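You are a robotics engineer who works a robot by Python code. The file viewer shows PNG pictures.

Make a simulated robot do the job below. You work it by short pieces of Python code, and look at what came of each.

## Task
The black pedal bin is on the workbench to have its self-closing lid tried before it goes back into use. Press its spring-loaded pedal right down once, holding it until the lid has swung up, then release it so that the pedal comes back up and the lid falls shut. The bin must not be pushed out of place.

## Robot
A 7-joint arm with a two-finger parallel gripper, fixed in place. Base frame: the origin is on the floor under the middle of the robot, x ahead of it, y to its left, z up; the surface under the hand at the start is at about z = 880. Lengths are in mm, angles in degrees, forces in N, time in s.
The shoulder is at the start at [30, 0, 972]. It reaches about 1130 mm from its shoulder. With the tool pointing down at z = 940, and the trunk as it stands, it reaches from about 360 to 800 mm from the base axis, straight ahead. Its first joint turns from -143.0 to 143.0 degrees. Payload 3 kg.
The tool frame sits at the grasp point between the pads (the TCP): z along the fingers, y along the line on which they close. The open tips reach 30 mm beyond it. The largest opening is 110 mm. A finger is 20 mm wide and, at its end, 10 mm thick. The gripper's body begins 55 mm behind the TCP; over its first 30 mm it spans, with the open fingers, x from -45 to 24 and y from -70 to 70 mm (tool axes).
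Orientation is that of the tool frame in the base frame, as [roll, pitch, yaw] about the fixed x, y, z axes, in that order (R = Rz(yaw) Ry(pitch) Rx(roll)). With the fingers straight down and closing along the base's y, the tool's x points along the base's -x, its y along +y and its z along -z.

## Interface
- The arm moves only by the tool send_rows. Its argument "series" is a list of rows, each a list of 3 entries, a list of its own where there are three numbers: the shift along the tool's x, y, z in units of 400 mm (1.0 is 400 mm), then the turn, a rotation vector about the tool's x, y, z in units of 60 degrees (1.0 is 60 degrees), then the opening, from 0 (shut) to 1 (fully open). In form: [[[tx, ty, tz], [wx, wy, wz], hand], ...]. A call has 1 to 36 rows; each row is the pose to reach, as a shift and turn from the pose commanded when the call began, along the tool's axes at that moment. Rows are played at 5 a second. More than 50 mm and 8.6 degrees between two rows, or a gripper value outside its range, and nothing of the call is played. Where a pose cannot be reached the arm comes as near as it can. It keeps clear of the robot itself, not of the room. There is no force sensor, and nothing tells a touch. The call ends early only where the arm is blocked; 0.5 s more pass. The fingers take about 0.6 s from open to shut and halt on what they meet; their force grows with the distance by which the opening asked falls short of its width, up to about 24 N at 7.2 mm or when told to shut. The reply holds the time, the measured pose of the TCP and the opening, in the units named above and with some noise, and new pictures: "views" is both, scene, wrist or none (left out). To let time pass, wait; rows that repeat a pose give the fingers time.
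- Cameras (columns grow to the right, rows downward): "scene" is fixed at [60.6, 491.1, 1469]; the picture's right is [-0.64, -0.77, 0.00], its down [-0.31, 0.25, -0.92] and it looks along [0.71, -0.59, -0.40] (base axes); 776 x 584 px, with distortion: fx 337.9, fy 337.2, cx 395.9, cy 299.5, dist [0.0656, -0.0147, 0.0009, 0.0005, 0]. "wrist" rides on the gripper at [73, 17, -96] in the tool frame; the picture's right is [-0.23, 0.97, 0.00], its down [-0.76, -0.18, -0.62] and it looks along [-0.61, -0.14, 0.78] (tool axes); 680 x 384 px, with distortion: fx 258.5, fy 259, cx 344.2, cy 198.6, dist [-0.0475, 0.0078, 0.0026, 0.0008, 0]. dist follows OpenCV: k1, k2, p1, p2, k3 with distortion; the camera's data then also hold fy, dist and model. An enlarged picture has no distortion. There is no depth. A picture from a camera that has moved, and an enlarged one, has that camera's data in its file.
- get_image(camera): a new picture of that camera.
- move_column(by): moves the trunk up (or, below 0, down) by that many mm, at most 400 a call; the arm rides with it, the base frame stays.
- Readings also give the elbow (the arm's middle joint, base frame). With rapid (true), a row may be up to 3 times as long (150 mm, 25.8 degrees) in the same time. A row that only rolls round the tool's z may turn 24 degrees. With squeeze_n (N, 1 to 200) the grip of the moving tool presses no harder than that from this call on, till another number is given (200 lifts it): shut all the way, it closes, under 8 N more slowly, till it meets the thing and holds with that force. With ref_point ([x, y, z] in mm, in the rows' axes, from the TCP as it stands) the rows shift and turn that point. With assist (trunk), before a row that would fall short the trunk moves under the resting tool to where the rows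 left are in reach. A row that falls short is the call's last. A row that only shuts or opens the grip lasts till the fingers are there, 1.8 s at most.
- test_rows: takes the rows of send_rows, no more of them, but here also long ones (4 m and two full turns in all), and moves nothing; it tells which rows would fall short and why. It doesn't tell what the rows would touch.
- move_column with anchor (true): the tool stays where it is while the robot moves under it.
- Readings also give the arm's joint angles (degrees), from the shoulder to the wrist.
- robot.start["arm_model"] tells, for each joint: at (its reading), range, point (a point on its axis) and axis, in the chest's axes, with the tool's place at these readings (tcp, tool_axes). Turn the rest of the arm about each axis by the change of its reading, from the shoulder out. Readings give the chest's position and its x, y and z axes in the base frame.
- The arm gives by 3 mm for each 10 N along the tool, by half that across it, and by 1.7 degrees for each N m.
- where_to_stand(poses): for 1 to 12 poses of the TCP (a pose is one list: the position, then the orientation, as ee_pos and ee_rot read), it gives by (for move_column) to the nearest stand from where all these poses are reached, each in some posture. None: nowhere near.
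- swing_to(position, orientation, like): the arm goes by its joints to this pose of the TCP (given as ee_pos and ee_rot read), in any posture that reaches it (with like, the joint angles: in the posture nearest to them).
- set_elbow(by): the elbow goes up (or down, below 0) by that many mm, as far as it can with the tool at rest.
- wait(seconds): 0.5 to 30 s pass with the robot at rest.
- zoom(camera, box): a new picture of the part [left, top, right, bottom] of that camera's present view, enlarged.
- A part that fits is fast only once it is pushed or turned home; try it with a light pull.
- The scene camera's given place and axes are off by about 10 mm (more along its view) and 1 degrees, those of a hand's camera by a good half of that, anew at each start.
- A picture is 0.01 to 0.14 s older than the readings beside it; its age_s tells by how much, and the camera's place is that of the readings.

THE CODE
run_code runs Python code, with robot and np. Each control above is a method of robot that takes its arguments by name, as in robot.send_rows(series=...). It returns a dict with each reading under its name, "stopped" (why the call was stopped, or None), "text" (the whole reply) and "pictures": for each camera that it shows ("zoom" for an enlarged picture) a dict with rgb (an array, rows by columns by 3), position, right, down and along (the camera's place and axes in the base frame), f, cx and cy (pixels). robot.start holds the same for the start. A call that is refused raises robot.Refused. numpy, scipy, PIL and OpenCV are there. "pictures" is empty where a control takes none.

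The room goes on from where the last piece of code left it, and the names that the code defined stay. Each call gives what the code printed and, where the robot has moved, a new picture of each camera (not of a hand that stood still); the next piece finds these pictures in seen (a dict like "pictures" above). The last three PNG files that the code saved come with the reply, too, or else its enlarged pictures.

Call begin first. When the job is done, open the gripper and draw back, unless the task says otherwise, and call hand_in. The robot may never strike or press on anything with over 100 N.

Request:
begin()

```text
The code runs in /workdir/runs/start0.
time_s: 0.0
ee_pos: [591.9, 95.8, 1197.1]
ee_rot: [-180.0, 0.0, -179.9]
opening: 110.0
joint angles: [-6.2, 10.4, -2.4, 14.2, 4.1, 30.6, 8.8]
elbow: [356.3, 58.8, 1485.4]
trunk travel left (down, up): [-350.0, 140.0]
chest position: [0.8, 0.3, 1056.1]
chest axes: [[1.0, -0.0004, -0.0006], [0.0004, 1.0, 0.0], [0.0006, 0.0, 1.0]]
at 0 s; pictures: scene, wrist
```

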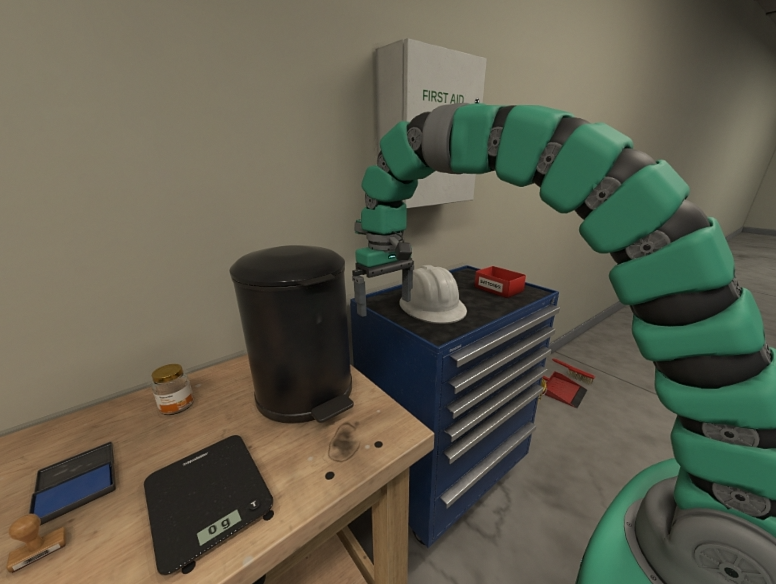

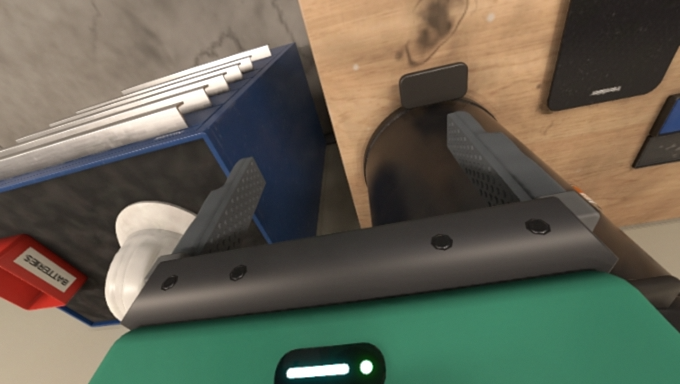

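```python
print(robot.start.keys())
for k,v in robot.start.items():
    if k not in('pictures','text'): print(k,v)
for c,p in robot.start['pictures'].items():
    print(c,{k:v for k,v in p.items() if k!='rgb'})
z1=robot.zoom(camera='scene',box=[210,230,410,450])
z2=robot.zoom(camera='scene',box=[290,370,380,440])
z3=robot.zoom(camera='wrist',box=[350,30,520,160])
for z in (z1,z2,z3):
    print({k:v for k,v in z['pictures']['zoom'].items() if k!='rgb'}, z['pictures']['zoom']['rgb'].shape)
```

```text
dict_keys(['stopped', 'text', 'time_s', 'ee_pos', 'ee_rot', 'opening', 'joint angles', 'elbow', 'trunk travel left (down, up)', 'chest position', 'chest axes', 'pictures', 'arm_model'])
stopped None
time_s 0.0
ee_pos [591.9, 95.8, 1197.1]
ee_rot [-180.0, 0.0, -179.9]
opening 110.0
joint angles [-6.2, 10.4, -2.4, 14.2, 4.1, 30.6, 8.8]
elbow [356.3, 58.8, 1485.4]
trunk travel left (down, up) [-350.0, 140.0]
chest position [0.8, 0.3, 1056.1]
chest axes [[1.0, -0.0004, -0.0006], [0.0004, 1.0, 0.0], [0.0006, 0.0, 1.0]]
arm_model {'at': [-6.17, 10.44, -2.4, 14.17, 4.1, 30.64, 8.82], 'range': [[-141.0, 141.0], [-24.0, 37.0], [-36.0, 36.0], [-17.0, 37.0], [-164.0, 164.0], [-39.0, 39.0], [-172.0, 172.0]], 'point': [[29.4, 0.0, -83.5], [67.8, 4.1, 139.6], [141.7, 15.2, 262.5], [357.5, 60.2, 430.2], [428.6, 71.2, 432.6], [589.7, 96.1, 338.3], [589.7, 96.1, 278.3]], 'axis': [[0.0006, 0.0, -1.0], [-0.3222, 2.9826, -0.0001], [1.6993, 0.1835, -1.0386], [-0.6007, 3.9443, -0.286], [0.9877, 0.1529, 0.0339], [-0.4589, 2.9647, -0.0001], [0.0004, 0.0, -1.0]], 'slides': [False, False, False, False, False, False, False], 'tcp': [589.8, 96.1, 143.3], 'tool_axes': [[-1.0, 0.0004, -0.0004], [0.0004, 1.0, 0.0], [0.0004, 0.0, -1.0]]}
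scene {'position': array([  60.6,  491.1, 1469. ]), 'right': array([-0.638, -0.77 ,  0.   ]), 'down': array([-0.306 ,  0.2536, -0.9176]), 'along': array([ 0.7066, -0.5855, -0.3974]), 'f': 337.9, 'cx': 395.9, 'cy': 299.5, 'fy': 337.2, 'dist': array([ 0.0656, -0.0147,  0.0009,  0.0005,  0.    ]), 'model': 'radial', 'age_s': 0.105}
wrist {'position': array([ 517.2,  114.6, 1292.1]), 'right': array([2.292e-01, 9.734e-01, 6.000e-04]), 'down': array([ 0.7622, -0.1798,  0.6218]), 'along': array([ 0.6054, -0.1421, -0.7831]), 'f': 258.5, 'cx': 344.2, 'cy': 198.6, 'fy': 259.0, 'dist': array([-0.0475,  0.0078,  0.0026,  0.0008,  0.    ]), 'model': 'radial', 'age_s': 0.102}
{'position': array([  60.6,  491.1, 1469. ]), 'right': array([-0.638, -0.77 ,  0.   ]), 'down': array([-0.306 ,  0.2536, -0.9176]), 'along': array([ 0.7066, -0.5855, -0.3974]), 'f': 903.5, 'cx': 613.2, 'cy': 185.6, 'age_s': 0.105} (584, 776, 3)
{'position': array([  60.6,  491.1, 1469. ]), 'right': array([-0.638, -0.77 ,  0.   ]), 'down': array([-0.306 ,  0.2536, -0.9176]), 'along': array([ 0.7066, -0.5855, -0.3974]), 'f': 2851.9, 'cx': 897.4, 'cy': -590.4, 'age_s': 0.105} (584, 776, 3)
{'position': array([ 517.2,  114.6, 1292.1]), 'right': array([2.292e-01, 9.734e-01, 6.000e-04]), 'down': array([ 0.7622, -0.1798,  0.6218]), 'along': array([ 0.6054, -0.1421, -0.7831]), 'f': 723.8, 'cx': 75.5, 'cy': 493.0, 'age_s': 0.102} (385, 680, 3)
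at 0 s; pictures: 002_zoom.png, 003_zoom.png, 004_zoom.png
```

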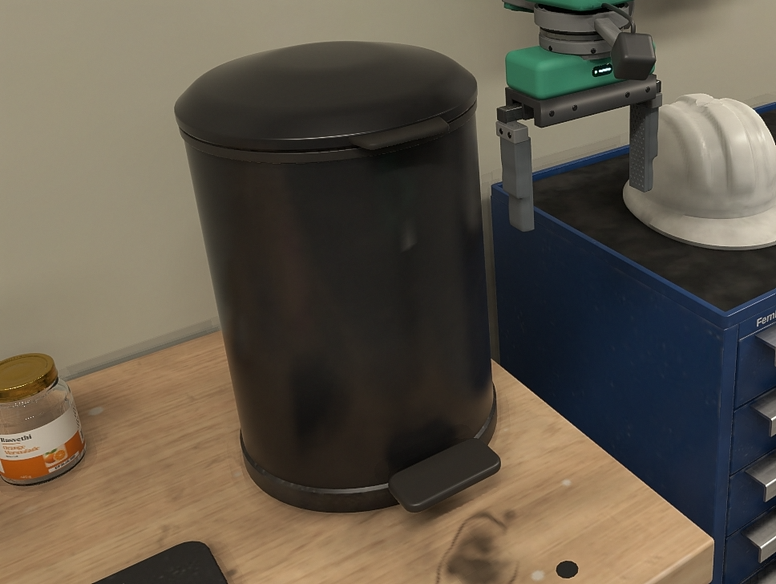

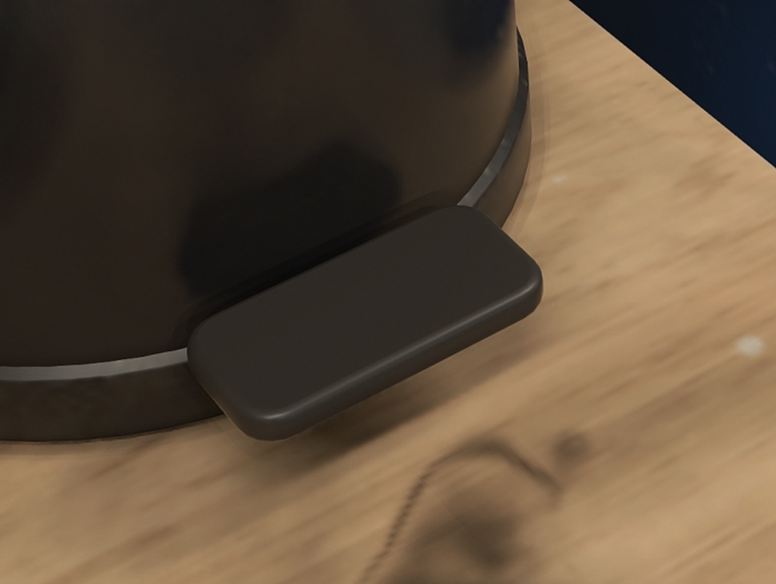

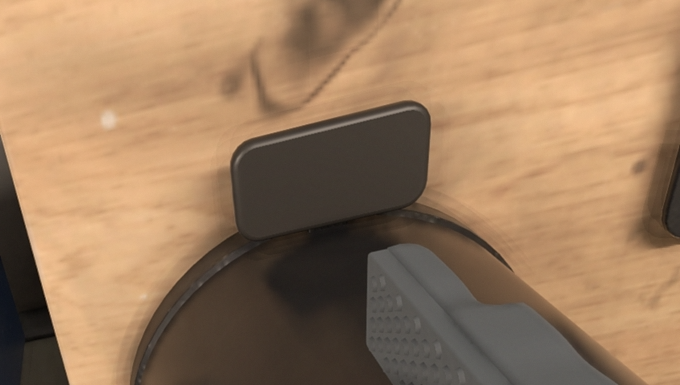

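```python
import cv2
from scipy.spatial.transform import Rotation as Ro
def ray(p,u,v):
    if 'dist' in p and p['dist'] is not None:
        K=np.array([[p['f'],0,p['cx']],[0,p.get('fy',p['f']),p['cy']],[0,0,1]])
        x,y=cv2.undistortPoints(np.array([[[u,v]]],float),K,np.array(p['dist'],float))[0,0]
    else:
        x,y=(u-p['cx'])/p['f'],(v-p['cy'])/p['f']
    d=np.array(p['right'])*x+np.array(p['down'])*y+np.array(p['along'])
    return np.array(p['position'],float),d/np.linalg.norm(d)
def tri(*rs):
    A=np.zeros((3,3));b=np.zeros(3)
    for o,d in rs:
        M=np.eye(3)-np.outer(d,d);A+=M;b+=M@o
    X=np.linalg.solve(A,b)
    return X.round(1),[round(float(np.linalg.norm(np.cross(X-o,d))),1) for o,d in rs]
def onz(p,u,v,z):
    o,d=ray(p,u,v);return (o+d*(z-o[2])/d[2]).round(1)
def proj(p,X):
    X=np.array(X,float)-p['position'];c=np.array([X@p['right'],X@p['down'],X@p['along']])
    K=np.array([[p['f'],0,p['cx']],[0,p.get('fy',p['f']),p['cy']],[0,0,1]])
    return cv2.projectPoints(c.reshape(1,1,3),np.zeros(3),np.zeros(3),K,np.array(p.get('dist',np.zeros(5)),float))[0].ravel().round(1)
P1,P2,P3=[z['pictures']['zoom'] for z in (z1,z2,z3)]
for a,b in [((255,425),(432,103)),((548,280),(228,153)),((470,198),(240,245)),((180,335),(428,200)),((750,346),(108,119)),((572,445),(232,82))]:
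    print(tri(ray(P2,*a),ray(P3,*b)))
for uv in [(245,470),(280,500),(330,511),(390,505),(495,420),(713,540),(495,362)]:
    print(uv,onz(P1,*uv,880))
for uv in [(131,380),(160,305),(235,232),(420,203),(510,265)]:
    print(uv,onz(P3,*uv,895))
print(proj(P1,[592,95.8+60,1167]),proj(P1,[592,95.8-60,1167]))
```

```text
(array([614.6, 253. , 930.7]), [2.6, 2.6])
(array([615. , 162.4, 928.5]), [2.9, 2.9])
(array([657.2, 162.7, 931.7]), [4.1, 4.1])
(array([656.8, 253.2, 932.4]), [2.9, 2.9])
(array([595.3, 109.4, 888.2]), [4.3, 4.3])
(array([593. , 172.1, 890.7]), [3.7, 3.7])
(245, 470) [807.6 326.4 880. ]
(280, 500) [747.1 315.8 880. ]
(330, 511) [705.  286.5 880. ]
(390, 505) [677.6 241.7 880. ]
(495, 420) [719.3 102.8 880. ]
(713, 540) [462.  47. 880.]
(495, 362) [806.7  46.5 880. ]
(131, 380) [744.6  96.8 895. ]
(160, 305) [699.7 122.3 895. ]
(235, 232) [667.4 168.7 895. ]
(420, 203) [674.6 265.9 895. ]
(510, 265) [721.3 317.  895. ]
[507.6 224.1] [626.9 184.5]
at 0 s; pictures: none, as the robot has not moved
```

```python
def ony(p,u,v,y):
    o,d=ray(p,u,v);return (o+d*(y-o[1])/d[1]).round(1)
print('tab',ony(P1,410,136,208), 'rim',ony(P1,395,135,208))
def Rm(rpy): return Ro.from_euler('xyz',rpy,degrees=True).as_matrix()
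def Rtilt(t,yaw=0):
    # fingers down, leaning forward (+x) by t
    return Ro.from_euler('z',yaw,degrees=True).as_matrix()@Ro.from_euler('y',-t,degrees=True).as_matrix()@np.diag([-1.,1,-1])
cmd={'p':np.array(robot.start['ee_pos']),'R':Rm(robot.start['ee_rot']),'g':1.0}
def mkrows(wps,step=25,astep=5):
    rows=[];p0,R0=cmd['p'],cmd['R'];pa,Ra,ga=p0,R0,cmd['g']
    for p,R,g in wps:
        p=np.array(p,float);rv=Ro.from_matrix(Ra.T@R).as_rotvec()
        n=int(max(1,np.ceil(np.linalg.norm(p-pa)/step),np.ceil(np.degrees(np.linalg.norm(rv))/astep)))
        for i in range(1,n+1):
            s=i/n;pi=pa+(p-pa)*s;Ri=Ra@Ro.from_rotvec(rv*s).as_matrix()
            rows.append([(R0.T@(pi-p0)/400).tolist(),(np.degrees(Ro.from_matrix(R0.T@Ri).as_rotvec())/60).tolist(),float(g)])
        pa,Ra,ga=p,R,g
    return rows,pa,Ra,ga
def show(r):
    print({k:r[k] for k in('stopped','time_s','ee_pos','ee_rot','opening','joint angles','elbow') if k in r})
def go(wps,step=25,astep=5,**kw):
    rows,p,R,g=mkrows(wps,step,astep)
    r=robot.send_rows(series=rows,**kw)
    cmd.update(p=p,R=R,g=g);show(r)
    if r['stopped']: print(r['text'])
    return r
print(Rtilt(30))
for t in (20,30,40):
    R=Rtilt(t)
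    rows,*_=mkrows([([520,96,1197],Rtilt(0),1),([530,208,1100],R,1),([600,208,1000],R,1),([612,208,920],R,1)],45,8)
    print(t,len(rows),robot.test_rows(series=rows)['text'])
```

```text
tab [ 636.4  208.  1238.5] rim [ 661.2  208.  1232.2]
[[-0.8660254  0.         0.5      ]
 [ 0.         1.         0.       ]
 [-0.5        0.        -0.8660254]]
20 11 every row is in reach
30 11 every row is in reach
40 12 every row is in reach
at 0 s; pictures: scene, wrist
```

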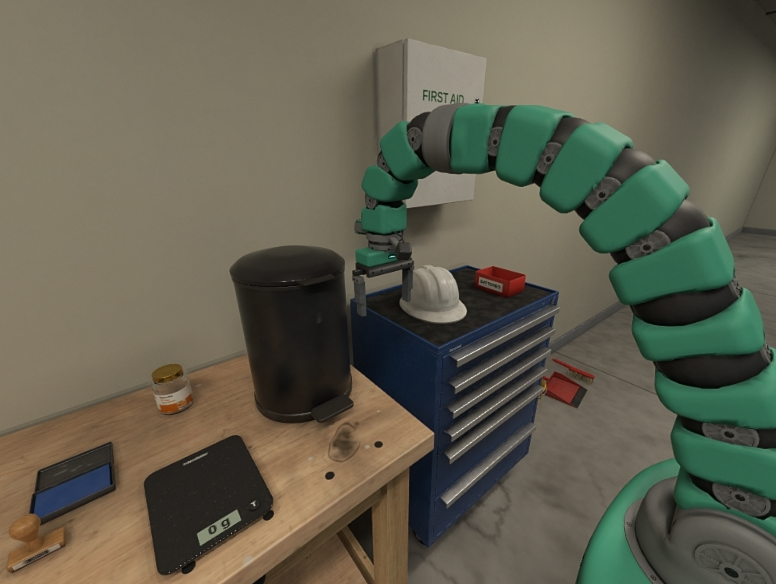

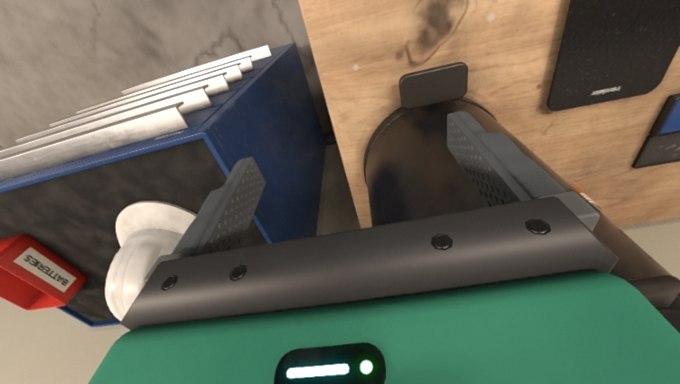

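```python
R25=Rtilt(25)
r=go([([520,96,1197],Rtilt(0),1),([520,150,1130],Rtilt(12),1),([530,208,1060],R25,1)],step=20,astep=3,views='both')
W1=r['pictures']['wrist']
```

```text
{'stopped': None, 'time_s': 3.8, 'ee_pos': [527.1, 208.5, 1059.6], 'ee_rot': [-179.8, 25.0, 179.9], 'opening': 110.0, 'joint angles': [-22.3, 6.2, -10.6, 28.5, 15.2, 8.4, 20.8], 'elbow': [257.4, 179.2, 1436.5]}
at 4 s; pictures: scene, wrist
```

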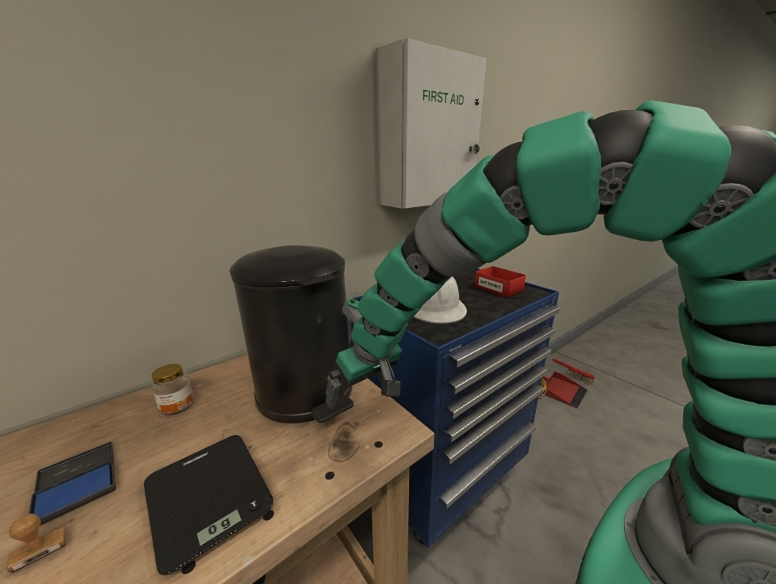

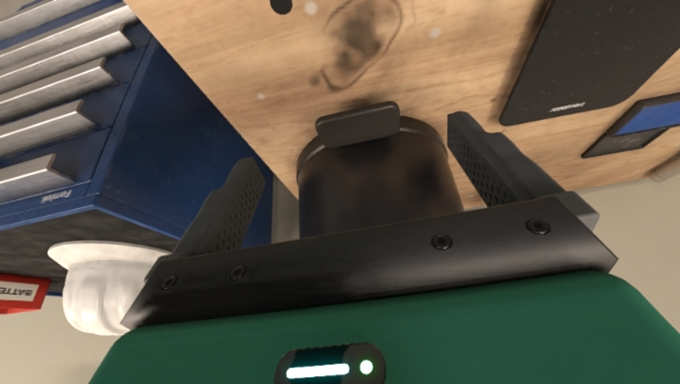

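```python
za=robot.zoom(camera='wrist',box=[240,0,460,170]);PA=za['pictures']['zoom']
r=go([([580,208,985],R25,1)],step=15,views='both')
W2=r['pictures']['wrist']
zb=robot.zoom(camera='wrist',box=[240,30,480,200]);PB=zb['pictures']['zoom']
```

```text
{'stopped': None, 'time_s': 5.7, 'ee_pos': [579.5, 208.4, 985.7], 'ee_rot': [-179.9, 24.9, 179.8], 'opening': 110.0, 'joint angles': [-18.8, 10.4, -10.7, 27.1, 14.7, 6.0, 20.7], 'elbow': [326.2, 187.0, 1383.1]}
at 6 s; pictures: scene, wrist, 011_zoom.png, 013_zoom.png
```

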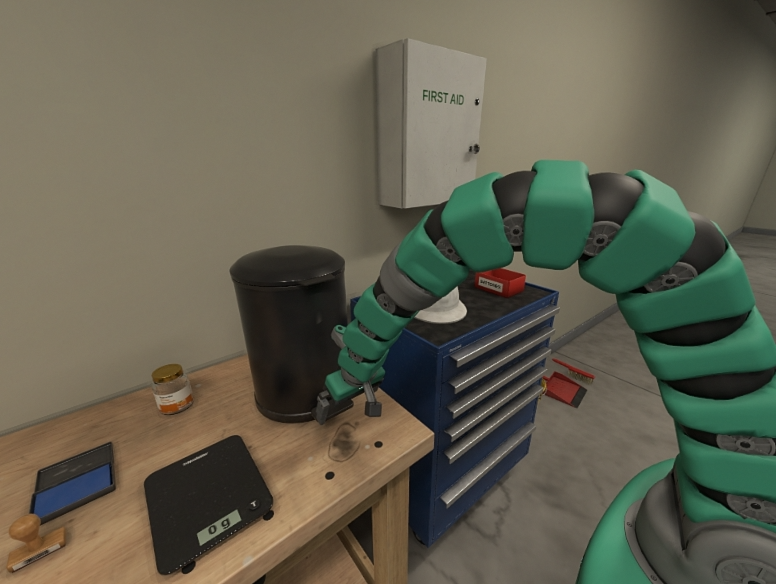

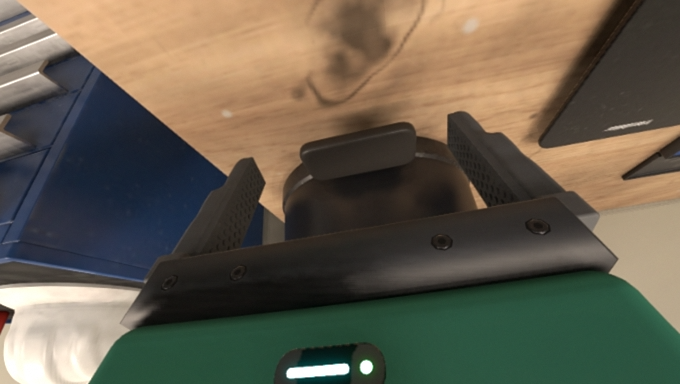

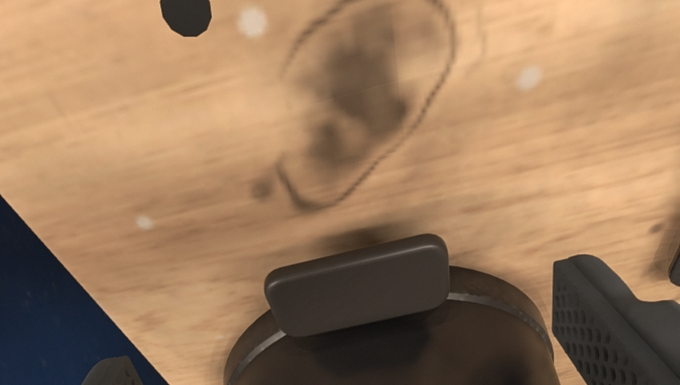

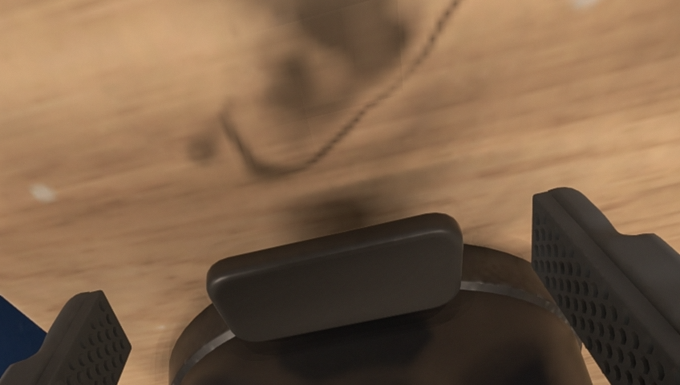

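```python
pts={'dot':[(108,119),(144,222),(42,192),(750,346)],'knot':[(232,82),(262,189),(203,148),(572,445)],
'FL':[(432,105),(448,245),(463,228),(255,425)],'FR':[(230,157),(266,288),(208,285),(548,280)],'BR':[(240,245),(290,341),(243,347),(470,198)],'BL':[(428,200),(450,303),(461,300),(180,335)]}
for k,v in pts.items():
    rs=[ray(p,*uv) for p,uv in zip((P3,PA,PB,P2),v)]
    print(k,tri(*rs[:3]),tri(*rs))
# finger tips check
R=Rm(r['ee_rot']);p=np.array(r['ee_pos'])
for x in(-10,10):
  for y in (55,-55):
    print(x,y,proj(PB,p+R@[x,y,30]))
```

```text
dot (array([603.2, 114.3, 874.1]), [2.6, 0.5, 2.2]) (array([599.7, 112.6, 879.9]), [0.4, 4.0, 6.4, 10.4])
knot (array([599.7, 178.6, 877. ]), [2.1, 0.3, 1.9]) (array([594. , 176.8, 886.5]), [2.8, 3.7, 5.9, 8.5])
FL (array([621. , 260.1, 918.6]), [0.3, 0.4, 0.3]) (array([614.3, 256.1, 927.3]), [3.9, 3.1, 3.7, 5.3])
FR (array([624.8, 169.9, 915.1]), [3.3, 1.1, 2.2]) (array([619. , 167.8, 922.3]), [2.5, 4.6, 6.6, 9.9])
BR (array([668. , 170. , 916.5]), [2.5, 1.1, 1.4]) (array([660.8, 167.6, 924.1]), [2.9, 5.2, 6.2, 10.4])
BL (array([665.2, 261.2, 916.9]), [0.2, 0.4, 0.3]) (array([657. , 256.7, 926.4]), [4.3, 3.6, 4.7, 6.6])
-10 55 [516.  306.9]
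-10 -55 [117.1 382.6]
10 55 [516.2 235.1]
10 -55 [ 84.5 324.4]
at 6 s; pictures: none, as the robot has not moved
```

```python
rB=r
r=go([([580,208,985],R25,0),([580,208,985],R25,0),([580,208,985],R25,0)],views='both')
rC=r
zc=robot.zoom(camera='wrist',box=[280,90,440,200]);PC=zc['pictures']['zoom']
zs=robot.zoom(camera='scene',box=[270,330,410,440]);PS=zs['pictures']['zoom']
R=Rm(r['ee_rot']);p=np.array(r['ee_pos'])
for x in(-10,10):
  for y in (10,-10):
    print(x,y,proj(PC,p+R@[x,y,30]),proj(PS,p+R@[x,y,30]))
print(PC['f'],PS['f'])
```

```text
{'stopped': None, 'time_s': 7.3, 'ee_pos': [580.3, 208.8, 984.9], 'ee_rot': [-179.9, 25.1, 179.6], 'opening': 0.0, 'joint angles': [-18.8, 10.4, -10.5, 27.1, 14.6, 5.8, 20.5], 'elbow': [325.8, 185.9, 1385.5]}
-10 10 [352.1 303.3] [354.1 399.1]
-10 -10 [237.2 325.2] [396.4 378.3]
10 10 [329.3 198. ] [378.1 439.3]
10 -10 [204.9 223.8] [420.6 417.7]
890.2 1812.4
at 7 s; pictures: scene, wrist, 016_zoom.png, 017_zoom.png
```

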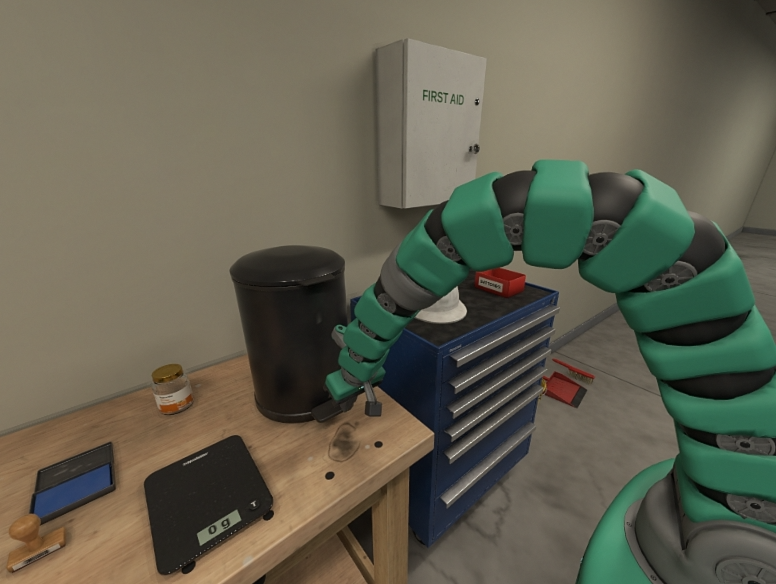

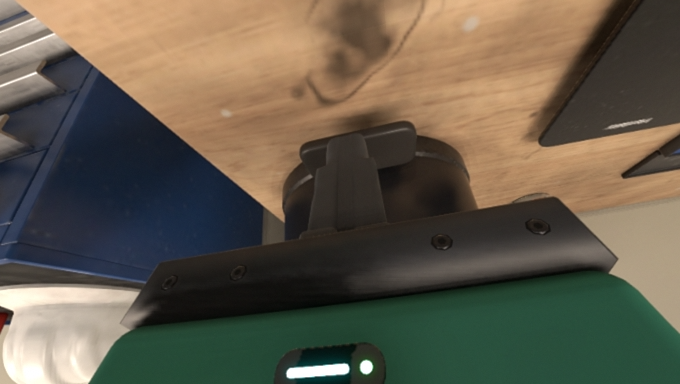

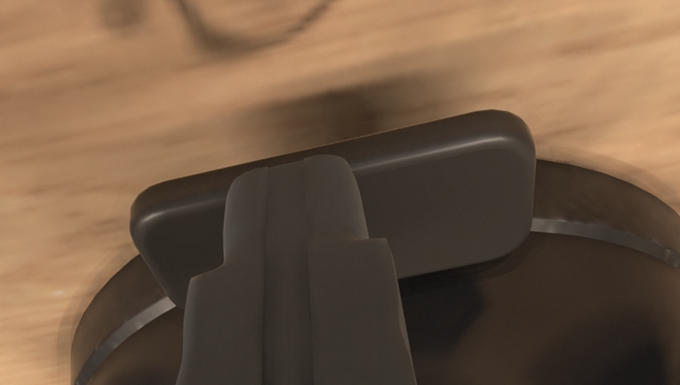

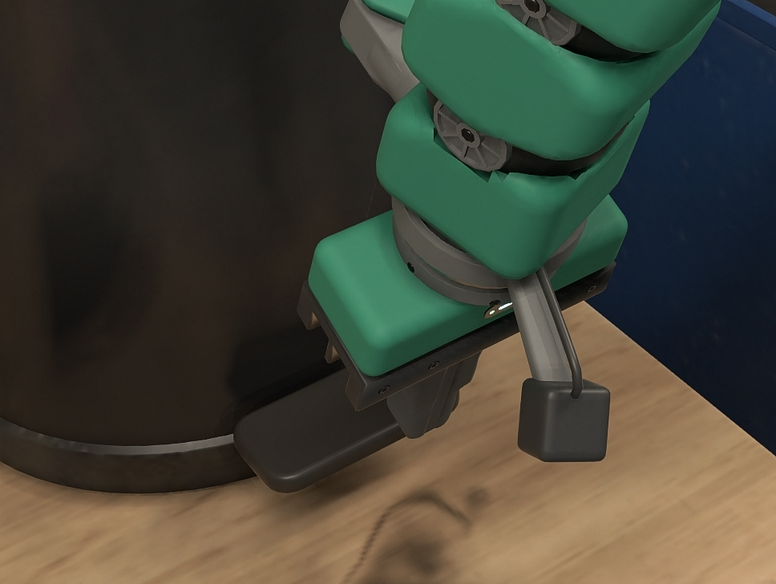

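```python
from scipy.optimize import least_squares
def pj(p,X,c):
    M=np.array([p['right'],p['down'],p['along']])
    v=Ro.from_rotvec(np.radians(c[3:])).as_matrix()@(M@(np.array(X)-p['position'])-c[:3])
    return np.array([p['cx']+p['f']*v[0]/v[2],p['cy']+p['f']*v[1]/v[2]])
def tp(r,v): return np.array(r['ee_pos'])+Rm(r['ee_rot'])@np.array(v,float)
names=list(pts)
fobs=[(PB,tp(rB,[10,55,30]),(533,195),0),(PB,tp(rB,[-10,55,30]),(533,266),0),(PB,tp(rB,[10,-55,30]),(103,291),0),(PB,tp(rB,[-10,-55,30]),(131,347),0),
 (P3,tp(robot.start,[10,55,30]),(368,253),0),(P3,tp(robot.start,[-10,55,30]),(367,345),0),(PC,tp(rC,[10,0,30]),(286,163),0),
 (P1,tp(robot.start,[0,60,30]),(522,227),1),(P1,tp(robot.start,[0,-60,30]),(642,187),1)]
def res(x):
    cw,cs=x[:6],x[6:12];X=x[12:].reshape(-1,3);o=[]
    o+=list(cw/np.array([5,5,5,.5,.5,.5]))+list(cs/np.array([8,8,12,.8,.8,.8]))
    for k,Xi in zip(names,X):
        for p,uv,c in zip((P3,PA,PB,P2),pts[k],(cw,cw,cw,cs)):
            o+=list((pj(p,Xi,c)-uv)/(8 if p is P2 else 4))
    for p,Xi,uv,s in fobs: o+=list((pj(p,Xi,cs if s else cw)-uv)/4)
    o.append((X[0,2]-X[1,2])/1)
    return np.array(o)
x0=np.r_[np.zeros(12),np.array([tri(*[ray(p,*uv) for p,uv in zip((P3,PA,PB,P2),pts[k])])[0] for k in names]).ravel()]
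s=least_squares(res,x0);cw,cs=s.x[:6],s.x[6:12]
print(cw.round(2),cs.round(2),s.cost);print(dict(zip(names,s.x[12:].reshape(-1,3).round(1).tolist())));print(res(s.x).round(1))
for y in(208,240,270): print('wrist bump',ony(PS,345,30,y))
```

```text
[-4.11  7.73 -1.05  0.46 -0.03 -0.5 ] [-3.78 -1.17 -2.66 -0.09  0.6  -0.05] 9.757785233430186
{'dot': [609.5, 108.9, 879.2], 'knot': [608.2, 173.4, 879.3], 'FL': [630.9, 256.8, 921.4], 'FR': [632.6, 164.3, 919.5], 'BR': [675.8, 164.1, 921.9], 'BL': [674.8, 257.2, 921.8]}
[-0.8  1.5 -0.2  0.9 -0.1 -1.  -0.5 -0.1 -0.2 -0.1  0.8 -0.1  0.3 -0.1
  0.3  0.1 -0.2  0.2  0.4  0.1  0.   0.2  0.3 -0.  -0.2  0.1  0.1  0.5
 -0.1  0.1  0.1 -0.3  0.1  0.1  0.1 -0.1  0.7  0.3 -0.2 -0.2 -0.6 -0.2
 -0.3 -0.3  0.4  0.  -0.4 -0.1 -0.3 -0.3 -0.3 -0.3 -0.2 -0.1  0.3  0.1
 -0.1  0.1 -0.   0.1 -0.6  0.4 -0.9  1.2 -0.7  0.4  0.3  1.3  0.  -0.4
  0.   0.6  1.1 -1.9  0.2 -0.  -0.3  0.  -0.1]
wrist bump [ 603.1  208.  1130.8]
wrist bump [ 541.8  240.  1169. ]
wrist bump [ 484.3  270.  1204.8]
at 7 s; pictures: none, as the robot has not moved
```

```python
R33=Rtilt(33)
rows,*_=mkrows([([590,210.5,980],R33,0),([637,210.5,964],R33,0),([637,210.5,915],R33,0)],10,2)
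print(robot.test_rows(series=rows)['text'])
r=go([([590,210.5,980],R33,0),([637,210.5,964],R33,0)],step=8,astep=2)
r=robot.wait(seconds=0.5);show(r)
zc=robot.zoom(camera='wrist',box=[240,50,480,220]);PD=zc['pictures']['zoom']
zs=robot.zoom(camera='scene',box=[210,230,410,450]);PS0=zs['pictures']['zoom']
```

```text
every row is in reach
{'stopped': None, 'time_s': 10.0, 'ee_pos': [635.1, 211.0, 964.4], 'ee_rot': [179.9, 32.7, 179.8], 'opening': 0.0, 'joint angles': [-14.5, 12.5, -14.1, 25.7, 15.9, 3.1, 23.0], 'elbow': [353.8, 197.1, 1344.8]}
{'stopped': None, 'time_s': 10.5, 'ee_pos': [635.9, 210.8, 963.7], 'ee_rot': [179.9, 32.7, 179.8], 'opening': 0.0, 'joint angles': [-14.5, 12.5, -14.1, 25.7, 15.9, 3.1, 23.0], 'elbow': [354.0, 197.2, 1347.7]}
at 10 s; pictures: scene, wrist, 022_zoom.png, 023_zoom.png
```

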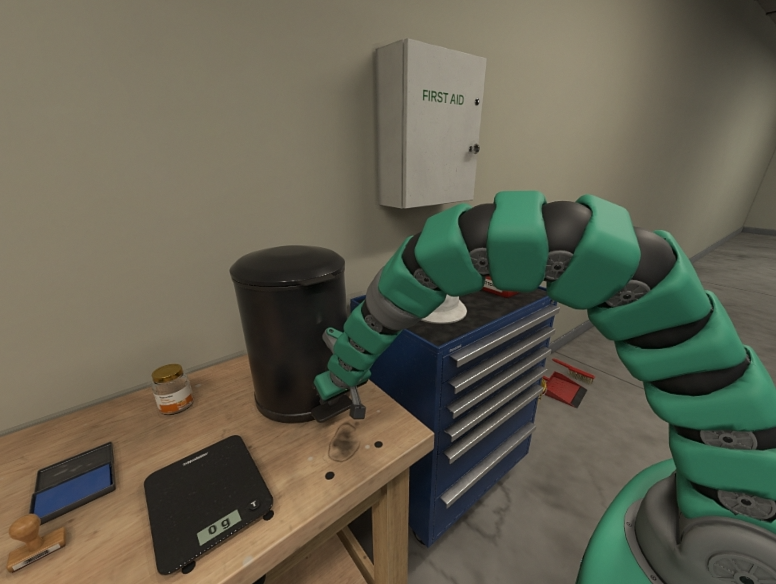

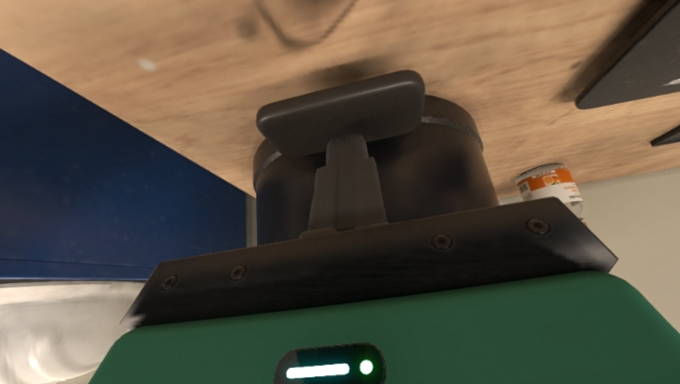

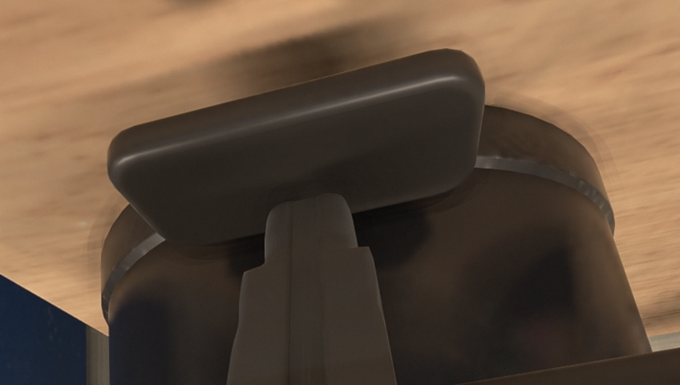

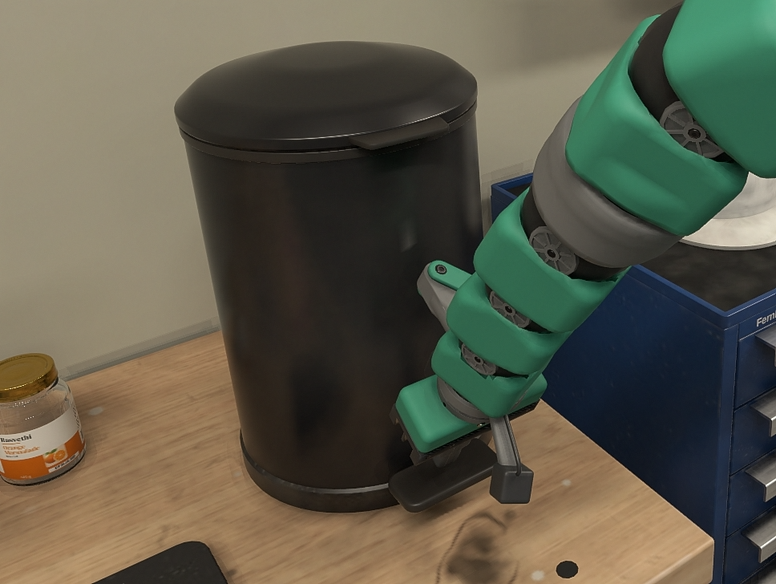

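```python
X=dict(zip(names,s.x[12:].reshape(-1,3)))
for k in('FL','FR','BR','BL'): print(k,pj(PD,X[k],cw).round())
print('bump',ony(PS0,420,280,210),ony(PS0,420,280,195))
print('tip',tp(r,[10,0,30]),pj(PD,tp(r,[10,0,30]),cw))
def press(z,x=637,pic=True):
    global r,PW,PSc
    r=go([([x,210.5,z],R33,0)],step=2)
    r=robot.wait(seconds=0.6)
    print('cmd',x,z,'meas',r['ee_pos'],r['ee_rot'],'err',(np.array(r['ee_pos'])-cmd['p']).round(1))
    if pic:
        PW=robot.zoom(camera='wrist',box=[240,50,480,220])['pictures']['zoom']
        PSc=robot.zoom(camera='scene',box=[160,130,460,450])['pictures']['zoom']
press(950)
```

```text
FL [497.  59.]
FR [111. 156.]
BR [181. 243.]
BL [481. 173.]
bump [ 638.7  210.  1117.4] [ 669.6  195.  1098.6]
tip [643.69221241 210.82516011 933.05231179] [310.5502519  184.14945208]
{'stopped': None, 'time_s': 12.2, 'ee_pos': [635.7, 209.9, 953.2], 'ee_rot': [179.8, 33.2, 179.7], 'opening': 0.0, 'joint angles': [-14.5, 12.9, -14.4, 25.9, 16.3, 2.4, 23.4], 'elbow': [356.6, 202.9, 1336.6]}
cmd 637 950 meas [635.6, 209.9, 953.1] [179.8, 33.3, 179.7] err [-1.4 -0.6  3.1]
at 13 s; pictures: scene, wrist, 027_zoom.png, 028_zoom.png
```

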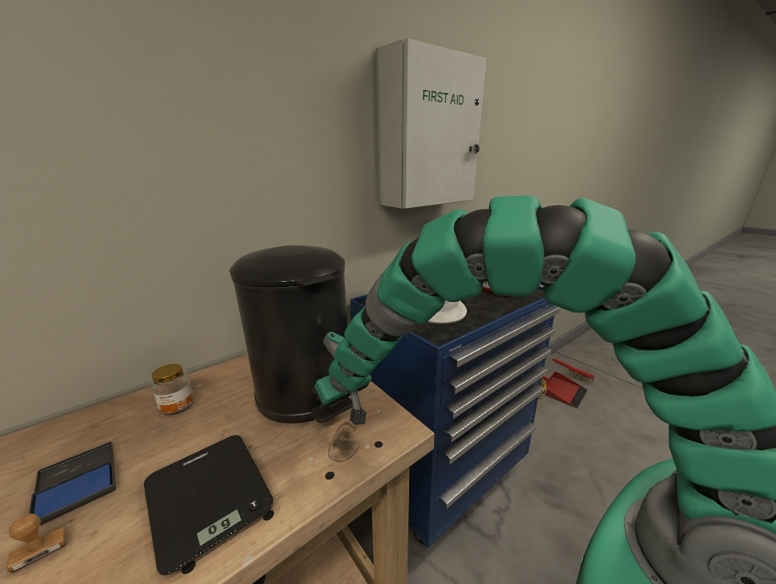

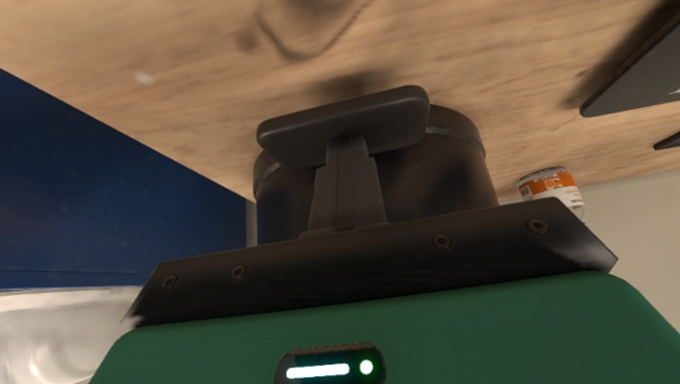

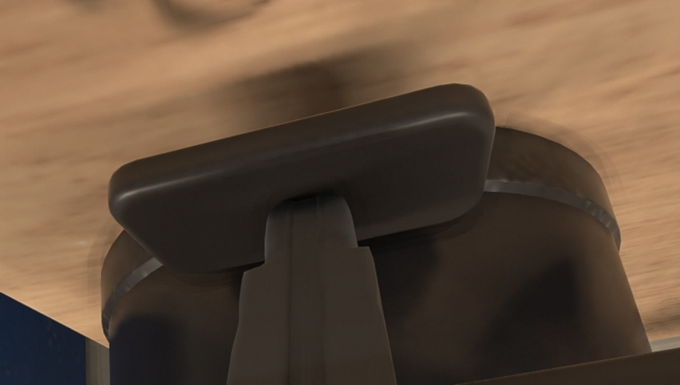

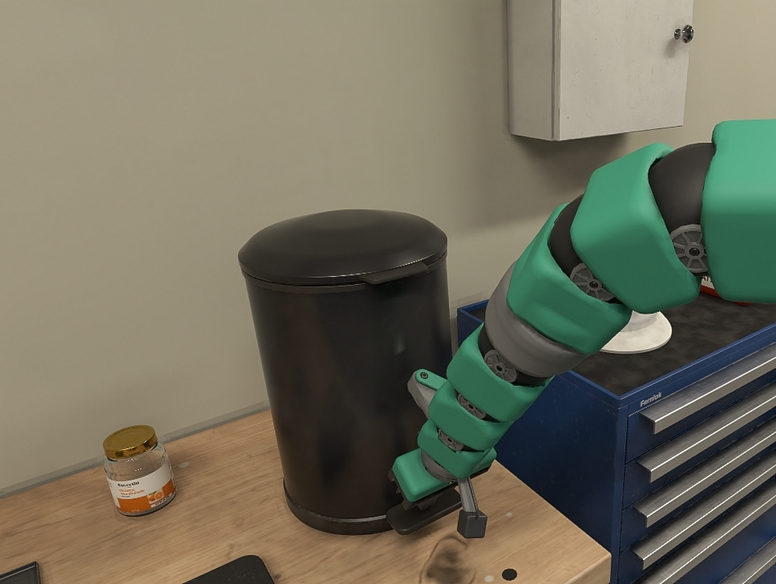

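```python
press(946,pic=False);press(941)
```

```text
{'stopped': None, 'time_s': 13.6, 'ee_pos': [635.9, 210.3, 952.2], 'ee_rot': [179.9, 33.5, 179.6], 'opening': 0.0, 'joint angles': [-14.6, 12.9, -14.6, 26.0, 16.5, 2.1, 23.7], 'elbow': [358.9, 202.3, 1336.3]}
cmd 637 946 meas [635.9, 210.3, 952.1] [179.9, 33.5, 179.6] err [-1.1 -0.2  6.1]
{'stopped': None, 'time_s': 15.1, 'ee_pos': [635.2, 210.5, 947.7], 'ee_rot': [179.8, 33.4, 179.5], 'opening': 0.0, 'joint angles': [-14.5, 13.1, -14.6, 26.0, 16.5, 2.0, 23.7], 'elbow': [360.8, 200.7, 1334.5]}
cmd 637 941 meas [635.3, 210.4, 947.5] [179.8, 33.4, 179.5] err [-1.7 -0.1  6.5]
at 16 s; pictures: scene, wrist, 034_zoom.png, 035_zoom.png
```

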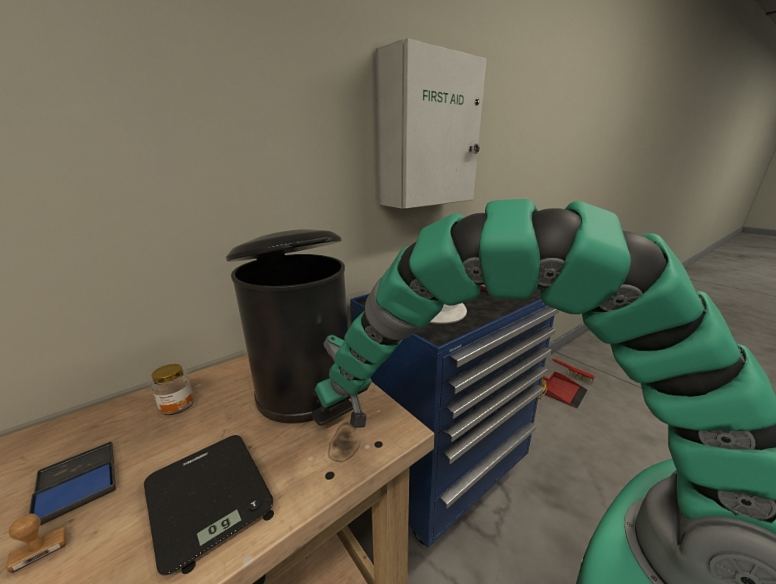

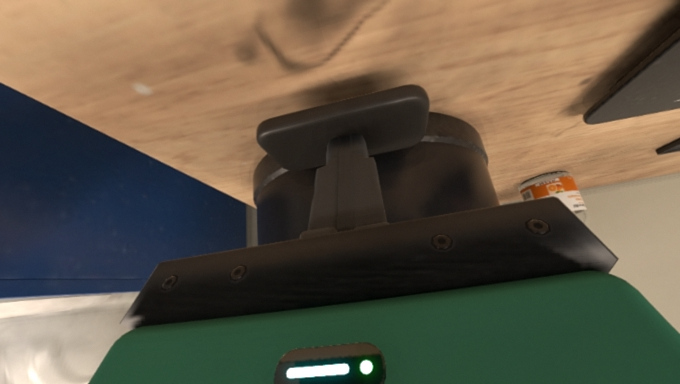

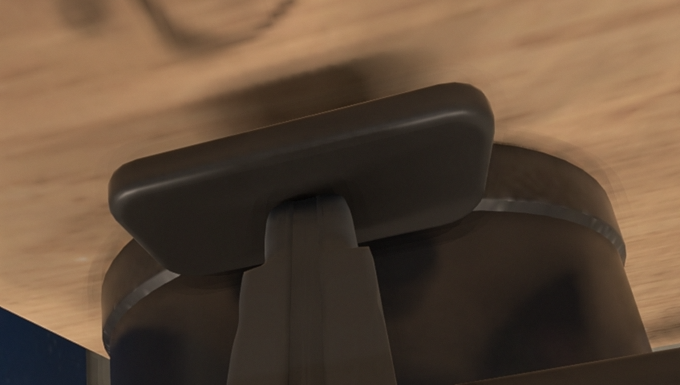

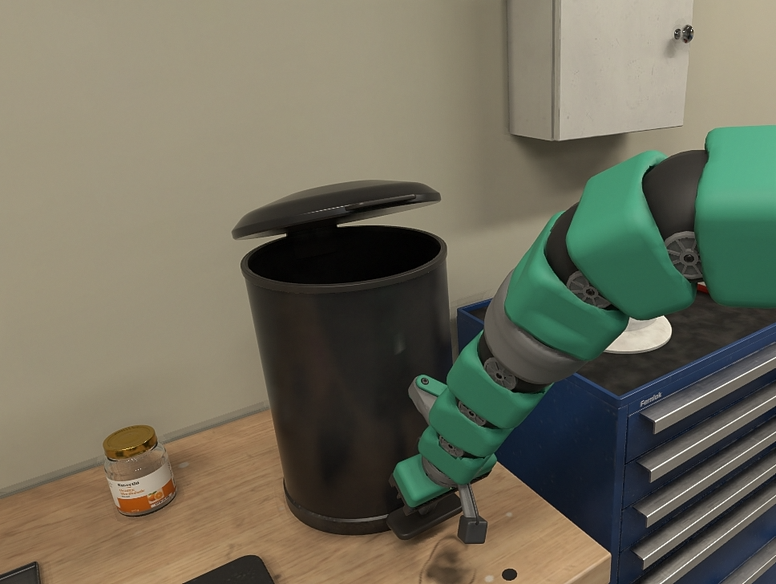

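```python
press(936,pic=False);press(931)
```

```text
{'stopped': None, 'time_s': 16.8, 'ee_pos': [634.3, 209.4, 942.5], 'ee_rot': [179.7, 33.4, 179.4], 'opening': 0.0, 'joint angles': [-14.5, 13.3, -14.6, 26.0, 16.6, 1.8, 23.8], 'elbow': [359.1, 203.7, 1327.7]}
cmd 637 936 meas [634.3, 209.4, 942.2] [179.7, 33.3, 179.4] err [-2.7 -1.1  6.2]
{'stopped': None, 'time_s': 18.5, 'ee_pos': [636.3, 212.1, 935.2], 'ee_rot': [179.7, 33.3, 179.4], 'opening': 0.0, 'joint angles': [-14.4, 13.5, -14.7, 26.0, 16.7, 1.6, 23.9], 'elbow': [361.2, 204.3, 1325.7]}
cmd 637 931 meas [636.3, 212.0, 934.9] [179.7, 33.3, 179.4] err [-0.7  1.5  3.9]
at 19 s; pictures: scene, wrist, 041_zoom.png, 042_zoom.png
```

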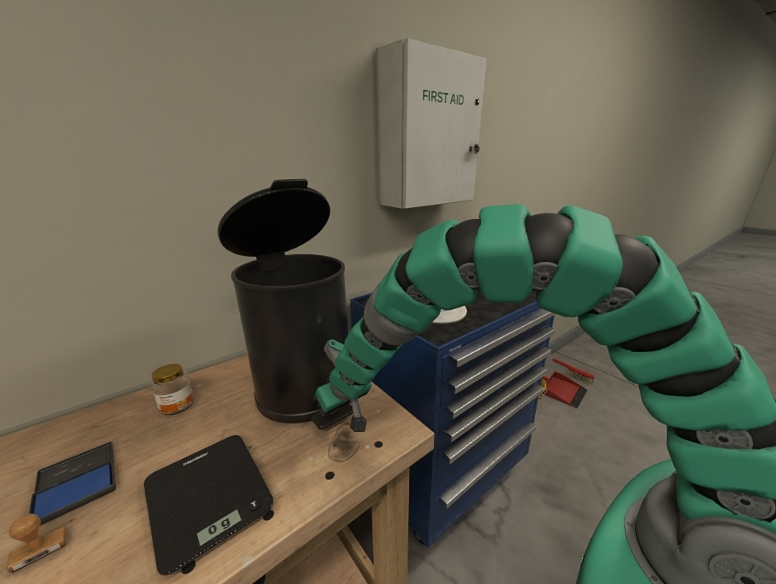

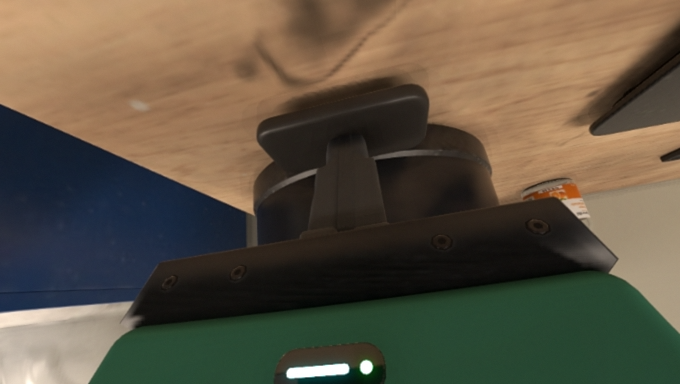

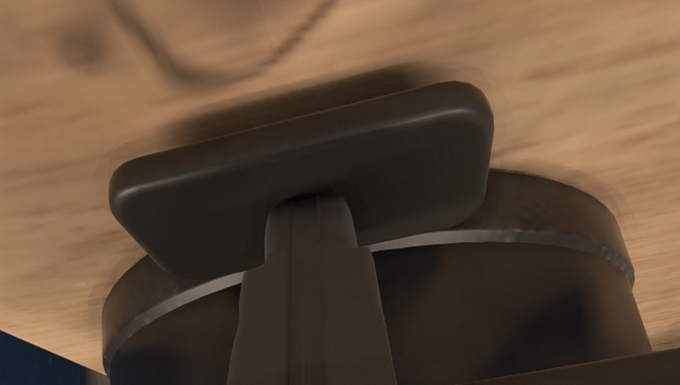

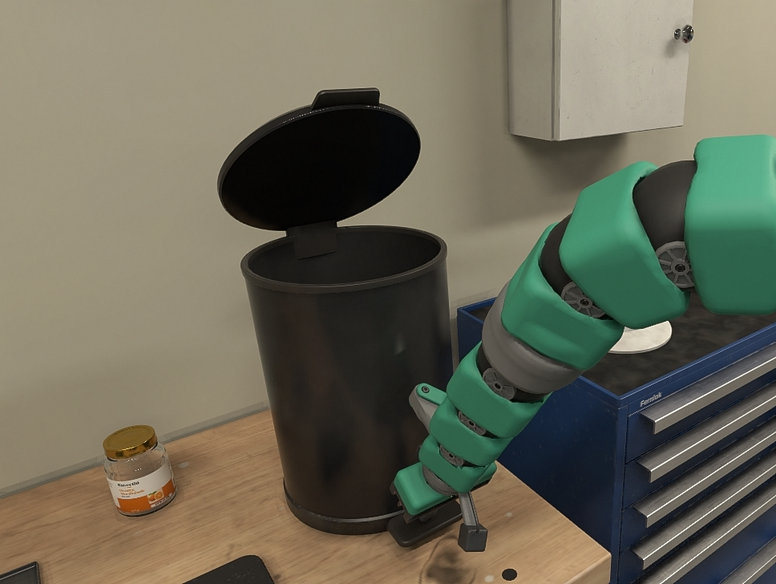

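```python
press(927,pic=False);press(923)
```

```text
{'stopped': None, 'time_s': 20.0, 'ee_pos': [636.4, 211.0, 932.3], 'ee_rot': [179.7, 33.3, 179.4], 'opening': 0.0, 'joint angles': [-14.3, 13.7, -14.8, 26.0, 16.8, 1.4, 24.0], 'elbow': [364.3, 204.1, 1320.7]}
cmd 637 927 meas [636.5, 211.0, 932.0] [179.7, 33.2, 179.4] err [-0.5  0.5  5. ]
{'stopped': None, 'time_s': 21.5, 'ee_pos': [635.5, 210.4, 927.2], 'ee_rot': [179.7, 33.4, 179.5], 'opening': 0.0, 'joint angles': [-14.3, 13.8, -15.0, 26.1, 17.0, 1.1, 24.2], 'elbow': [366.4, 204.9, 1319.5]}
cmd 637 923 meas [635.4, 210.4, 926.8] [179.6, 33.3, 179.5] err [-1.6 -0.1  3.8]
at 22 s; pictures: scene, wrist, 048_zoom.png, 049_zoom.png
```

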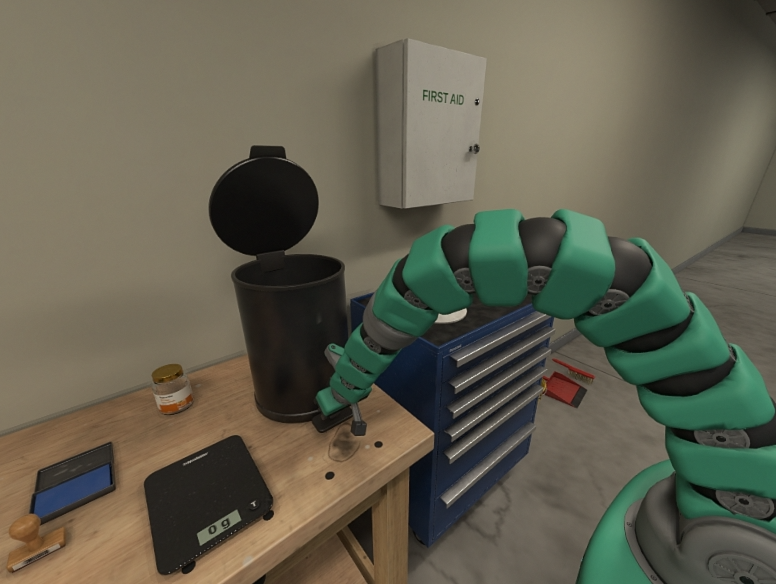

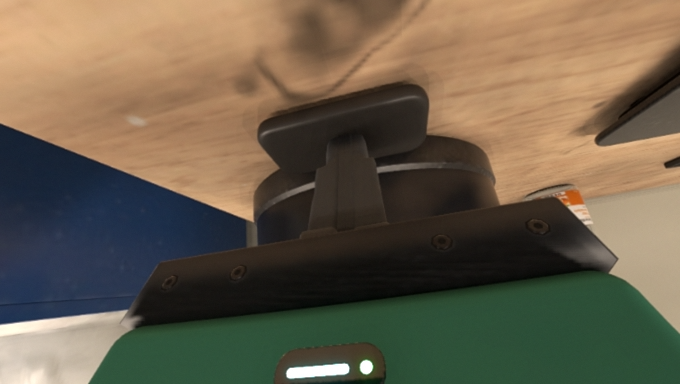

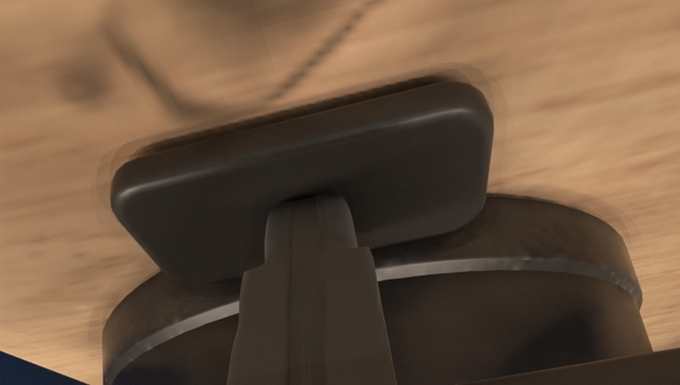

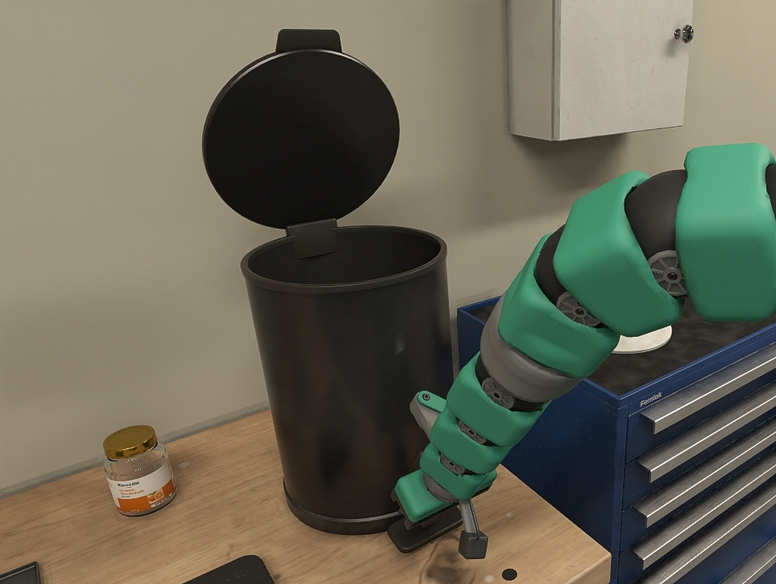

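```python
def lidtop(P):
    g=P['rgb'].astype(float).mean(2)[:200,200:400]
    ys,xs=np.nonzero(g<60);return ys.min(),round(xs[ys<ys.min()+10].mean()+200,1)
print(lidtop(PSc))
press(920);print(lidtop(PSc))
```

```text
(np.int64(29), np.float64(307.7))
{'stopped': None, 'time_s': 22.8, 'ee_pos': [635.3, 210.4, 926.7], 'ee_rot': [179.8, 33.4, 179.5], 'opening': 0.0, 'joint angles': [-14.2, 13.9, -15.2, 26.1, 17.1, 1.1, 24.3], 'elbow': [366.1, 205.7, 1317.0]}
cmd 637 920 meas [635.2, 210.4, 926.7] [179.9, 33.4, 179.5] err [-1.8 -0.1  6.7]
(np.int64(29), np.float64(307.7))
at 23 s; pictures: scene, wrist, 053_zoom.png, 054_zoom.png
```

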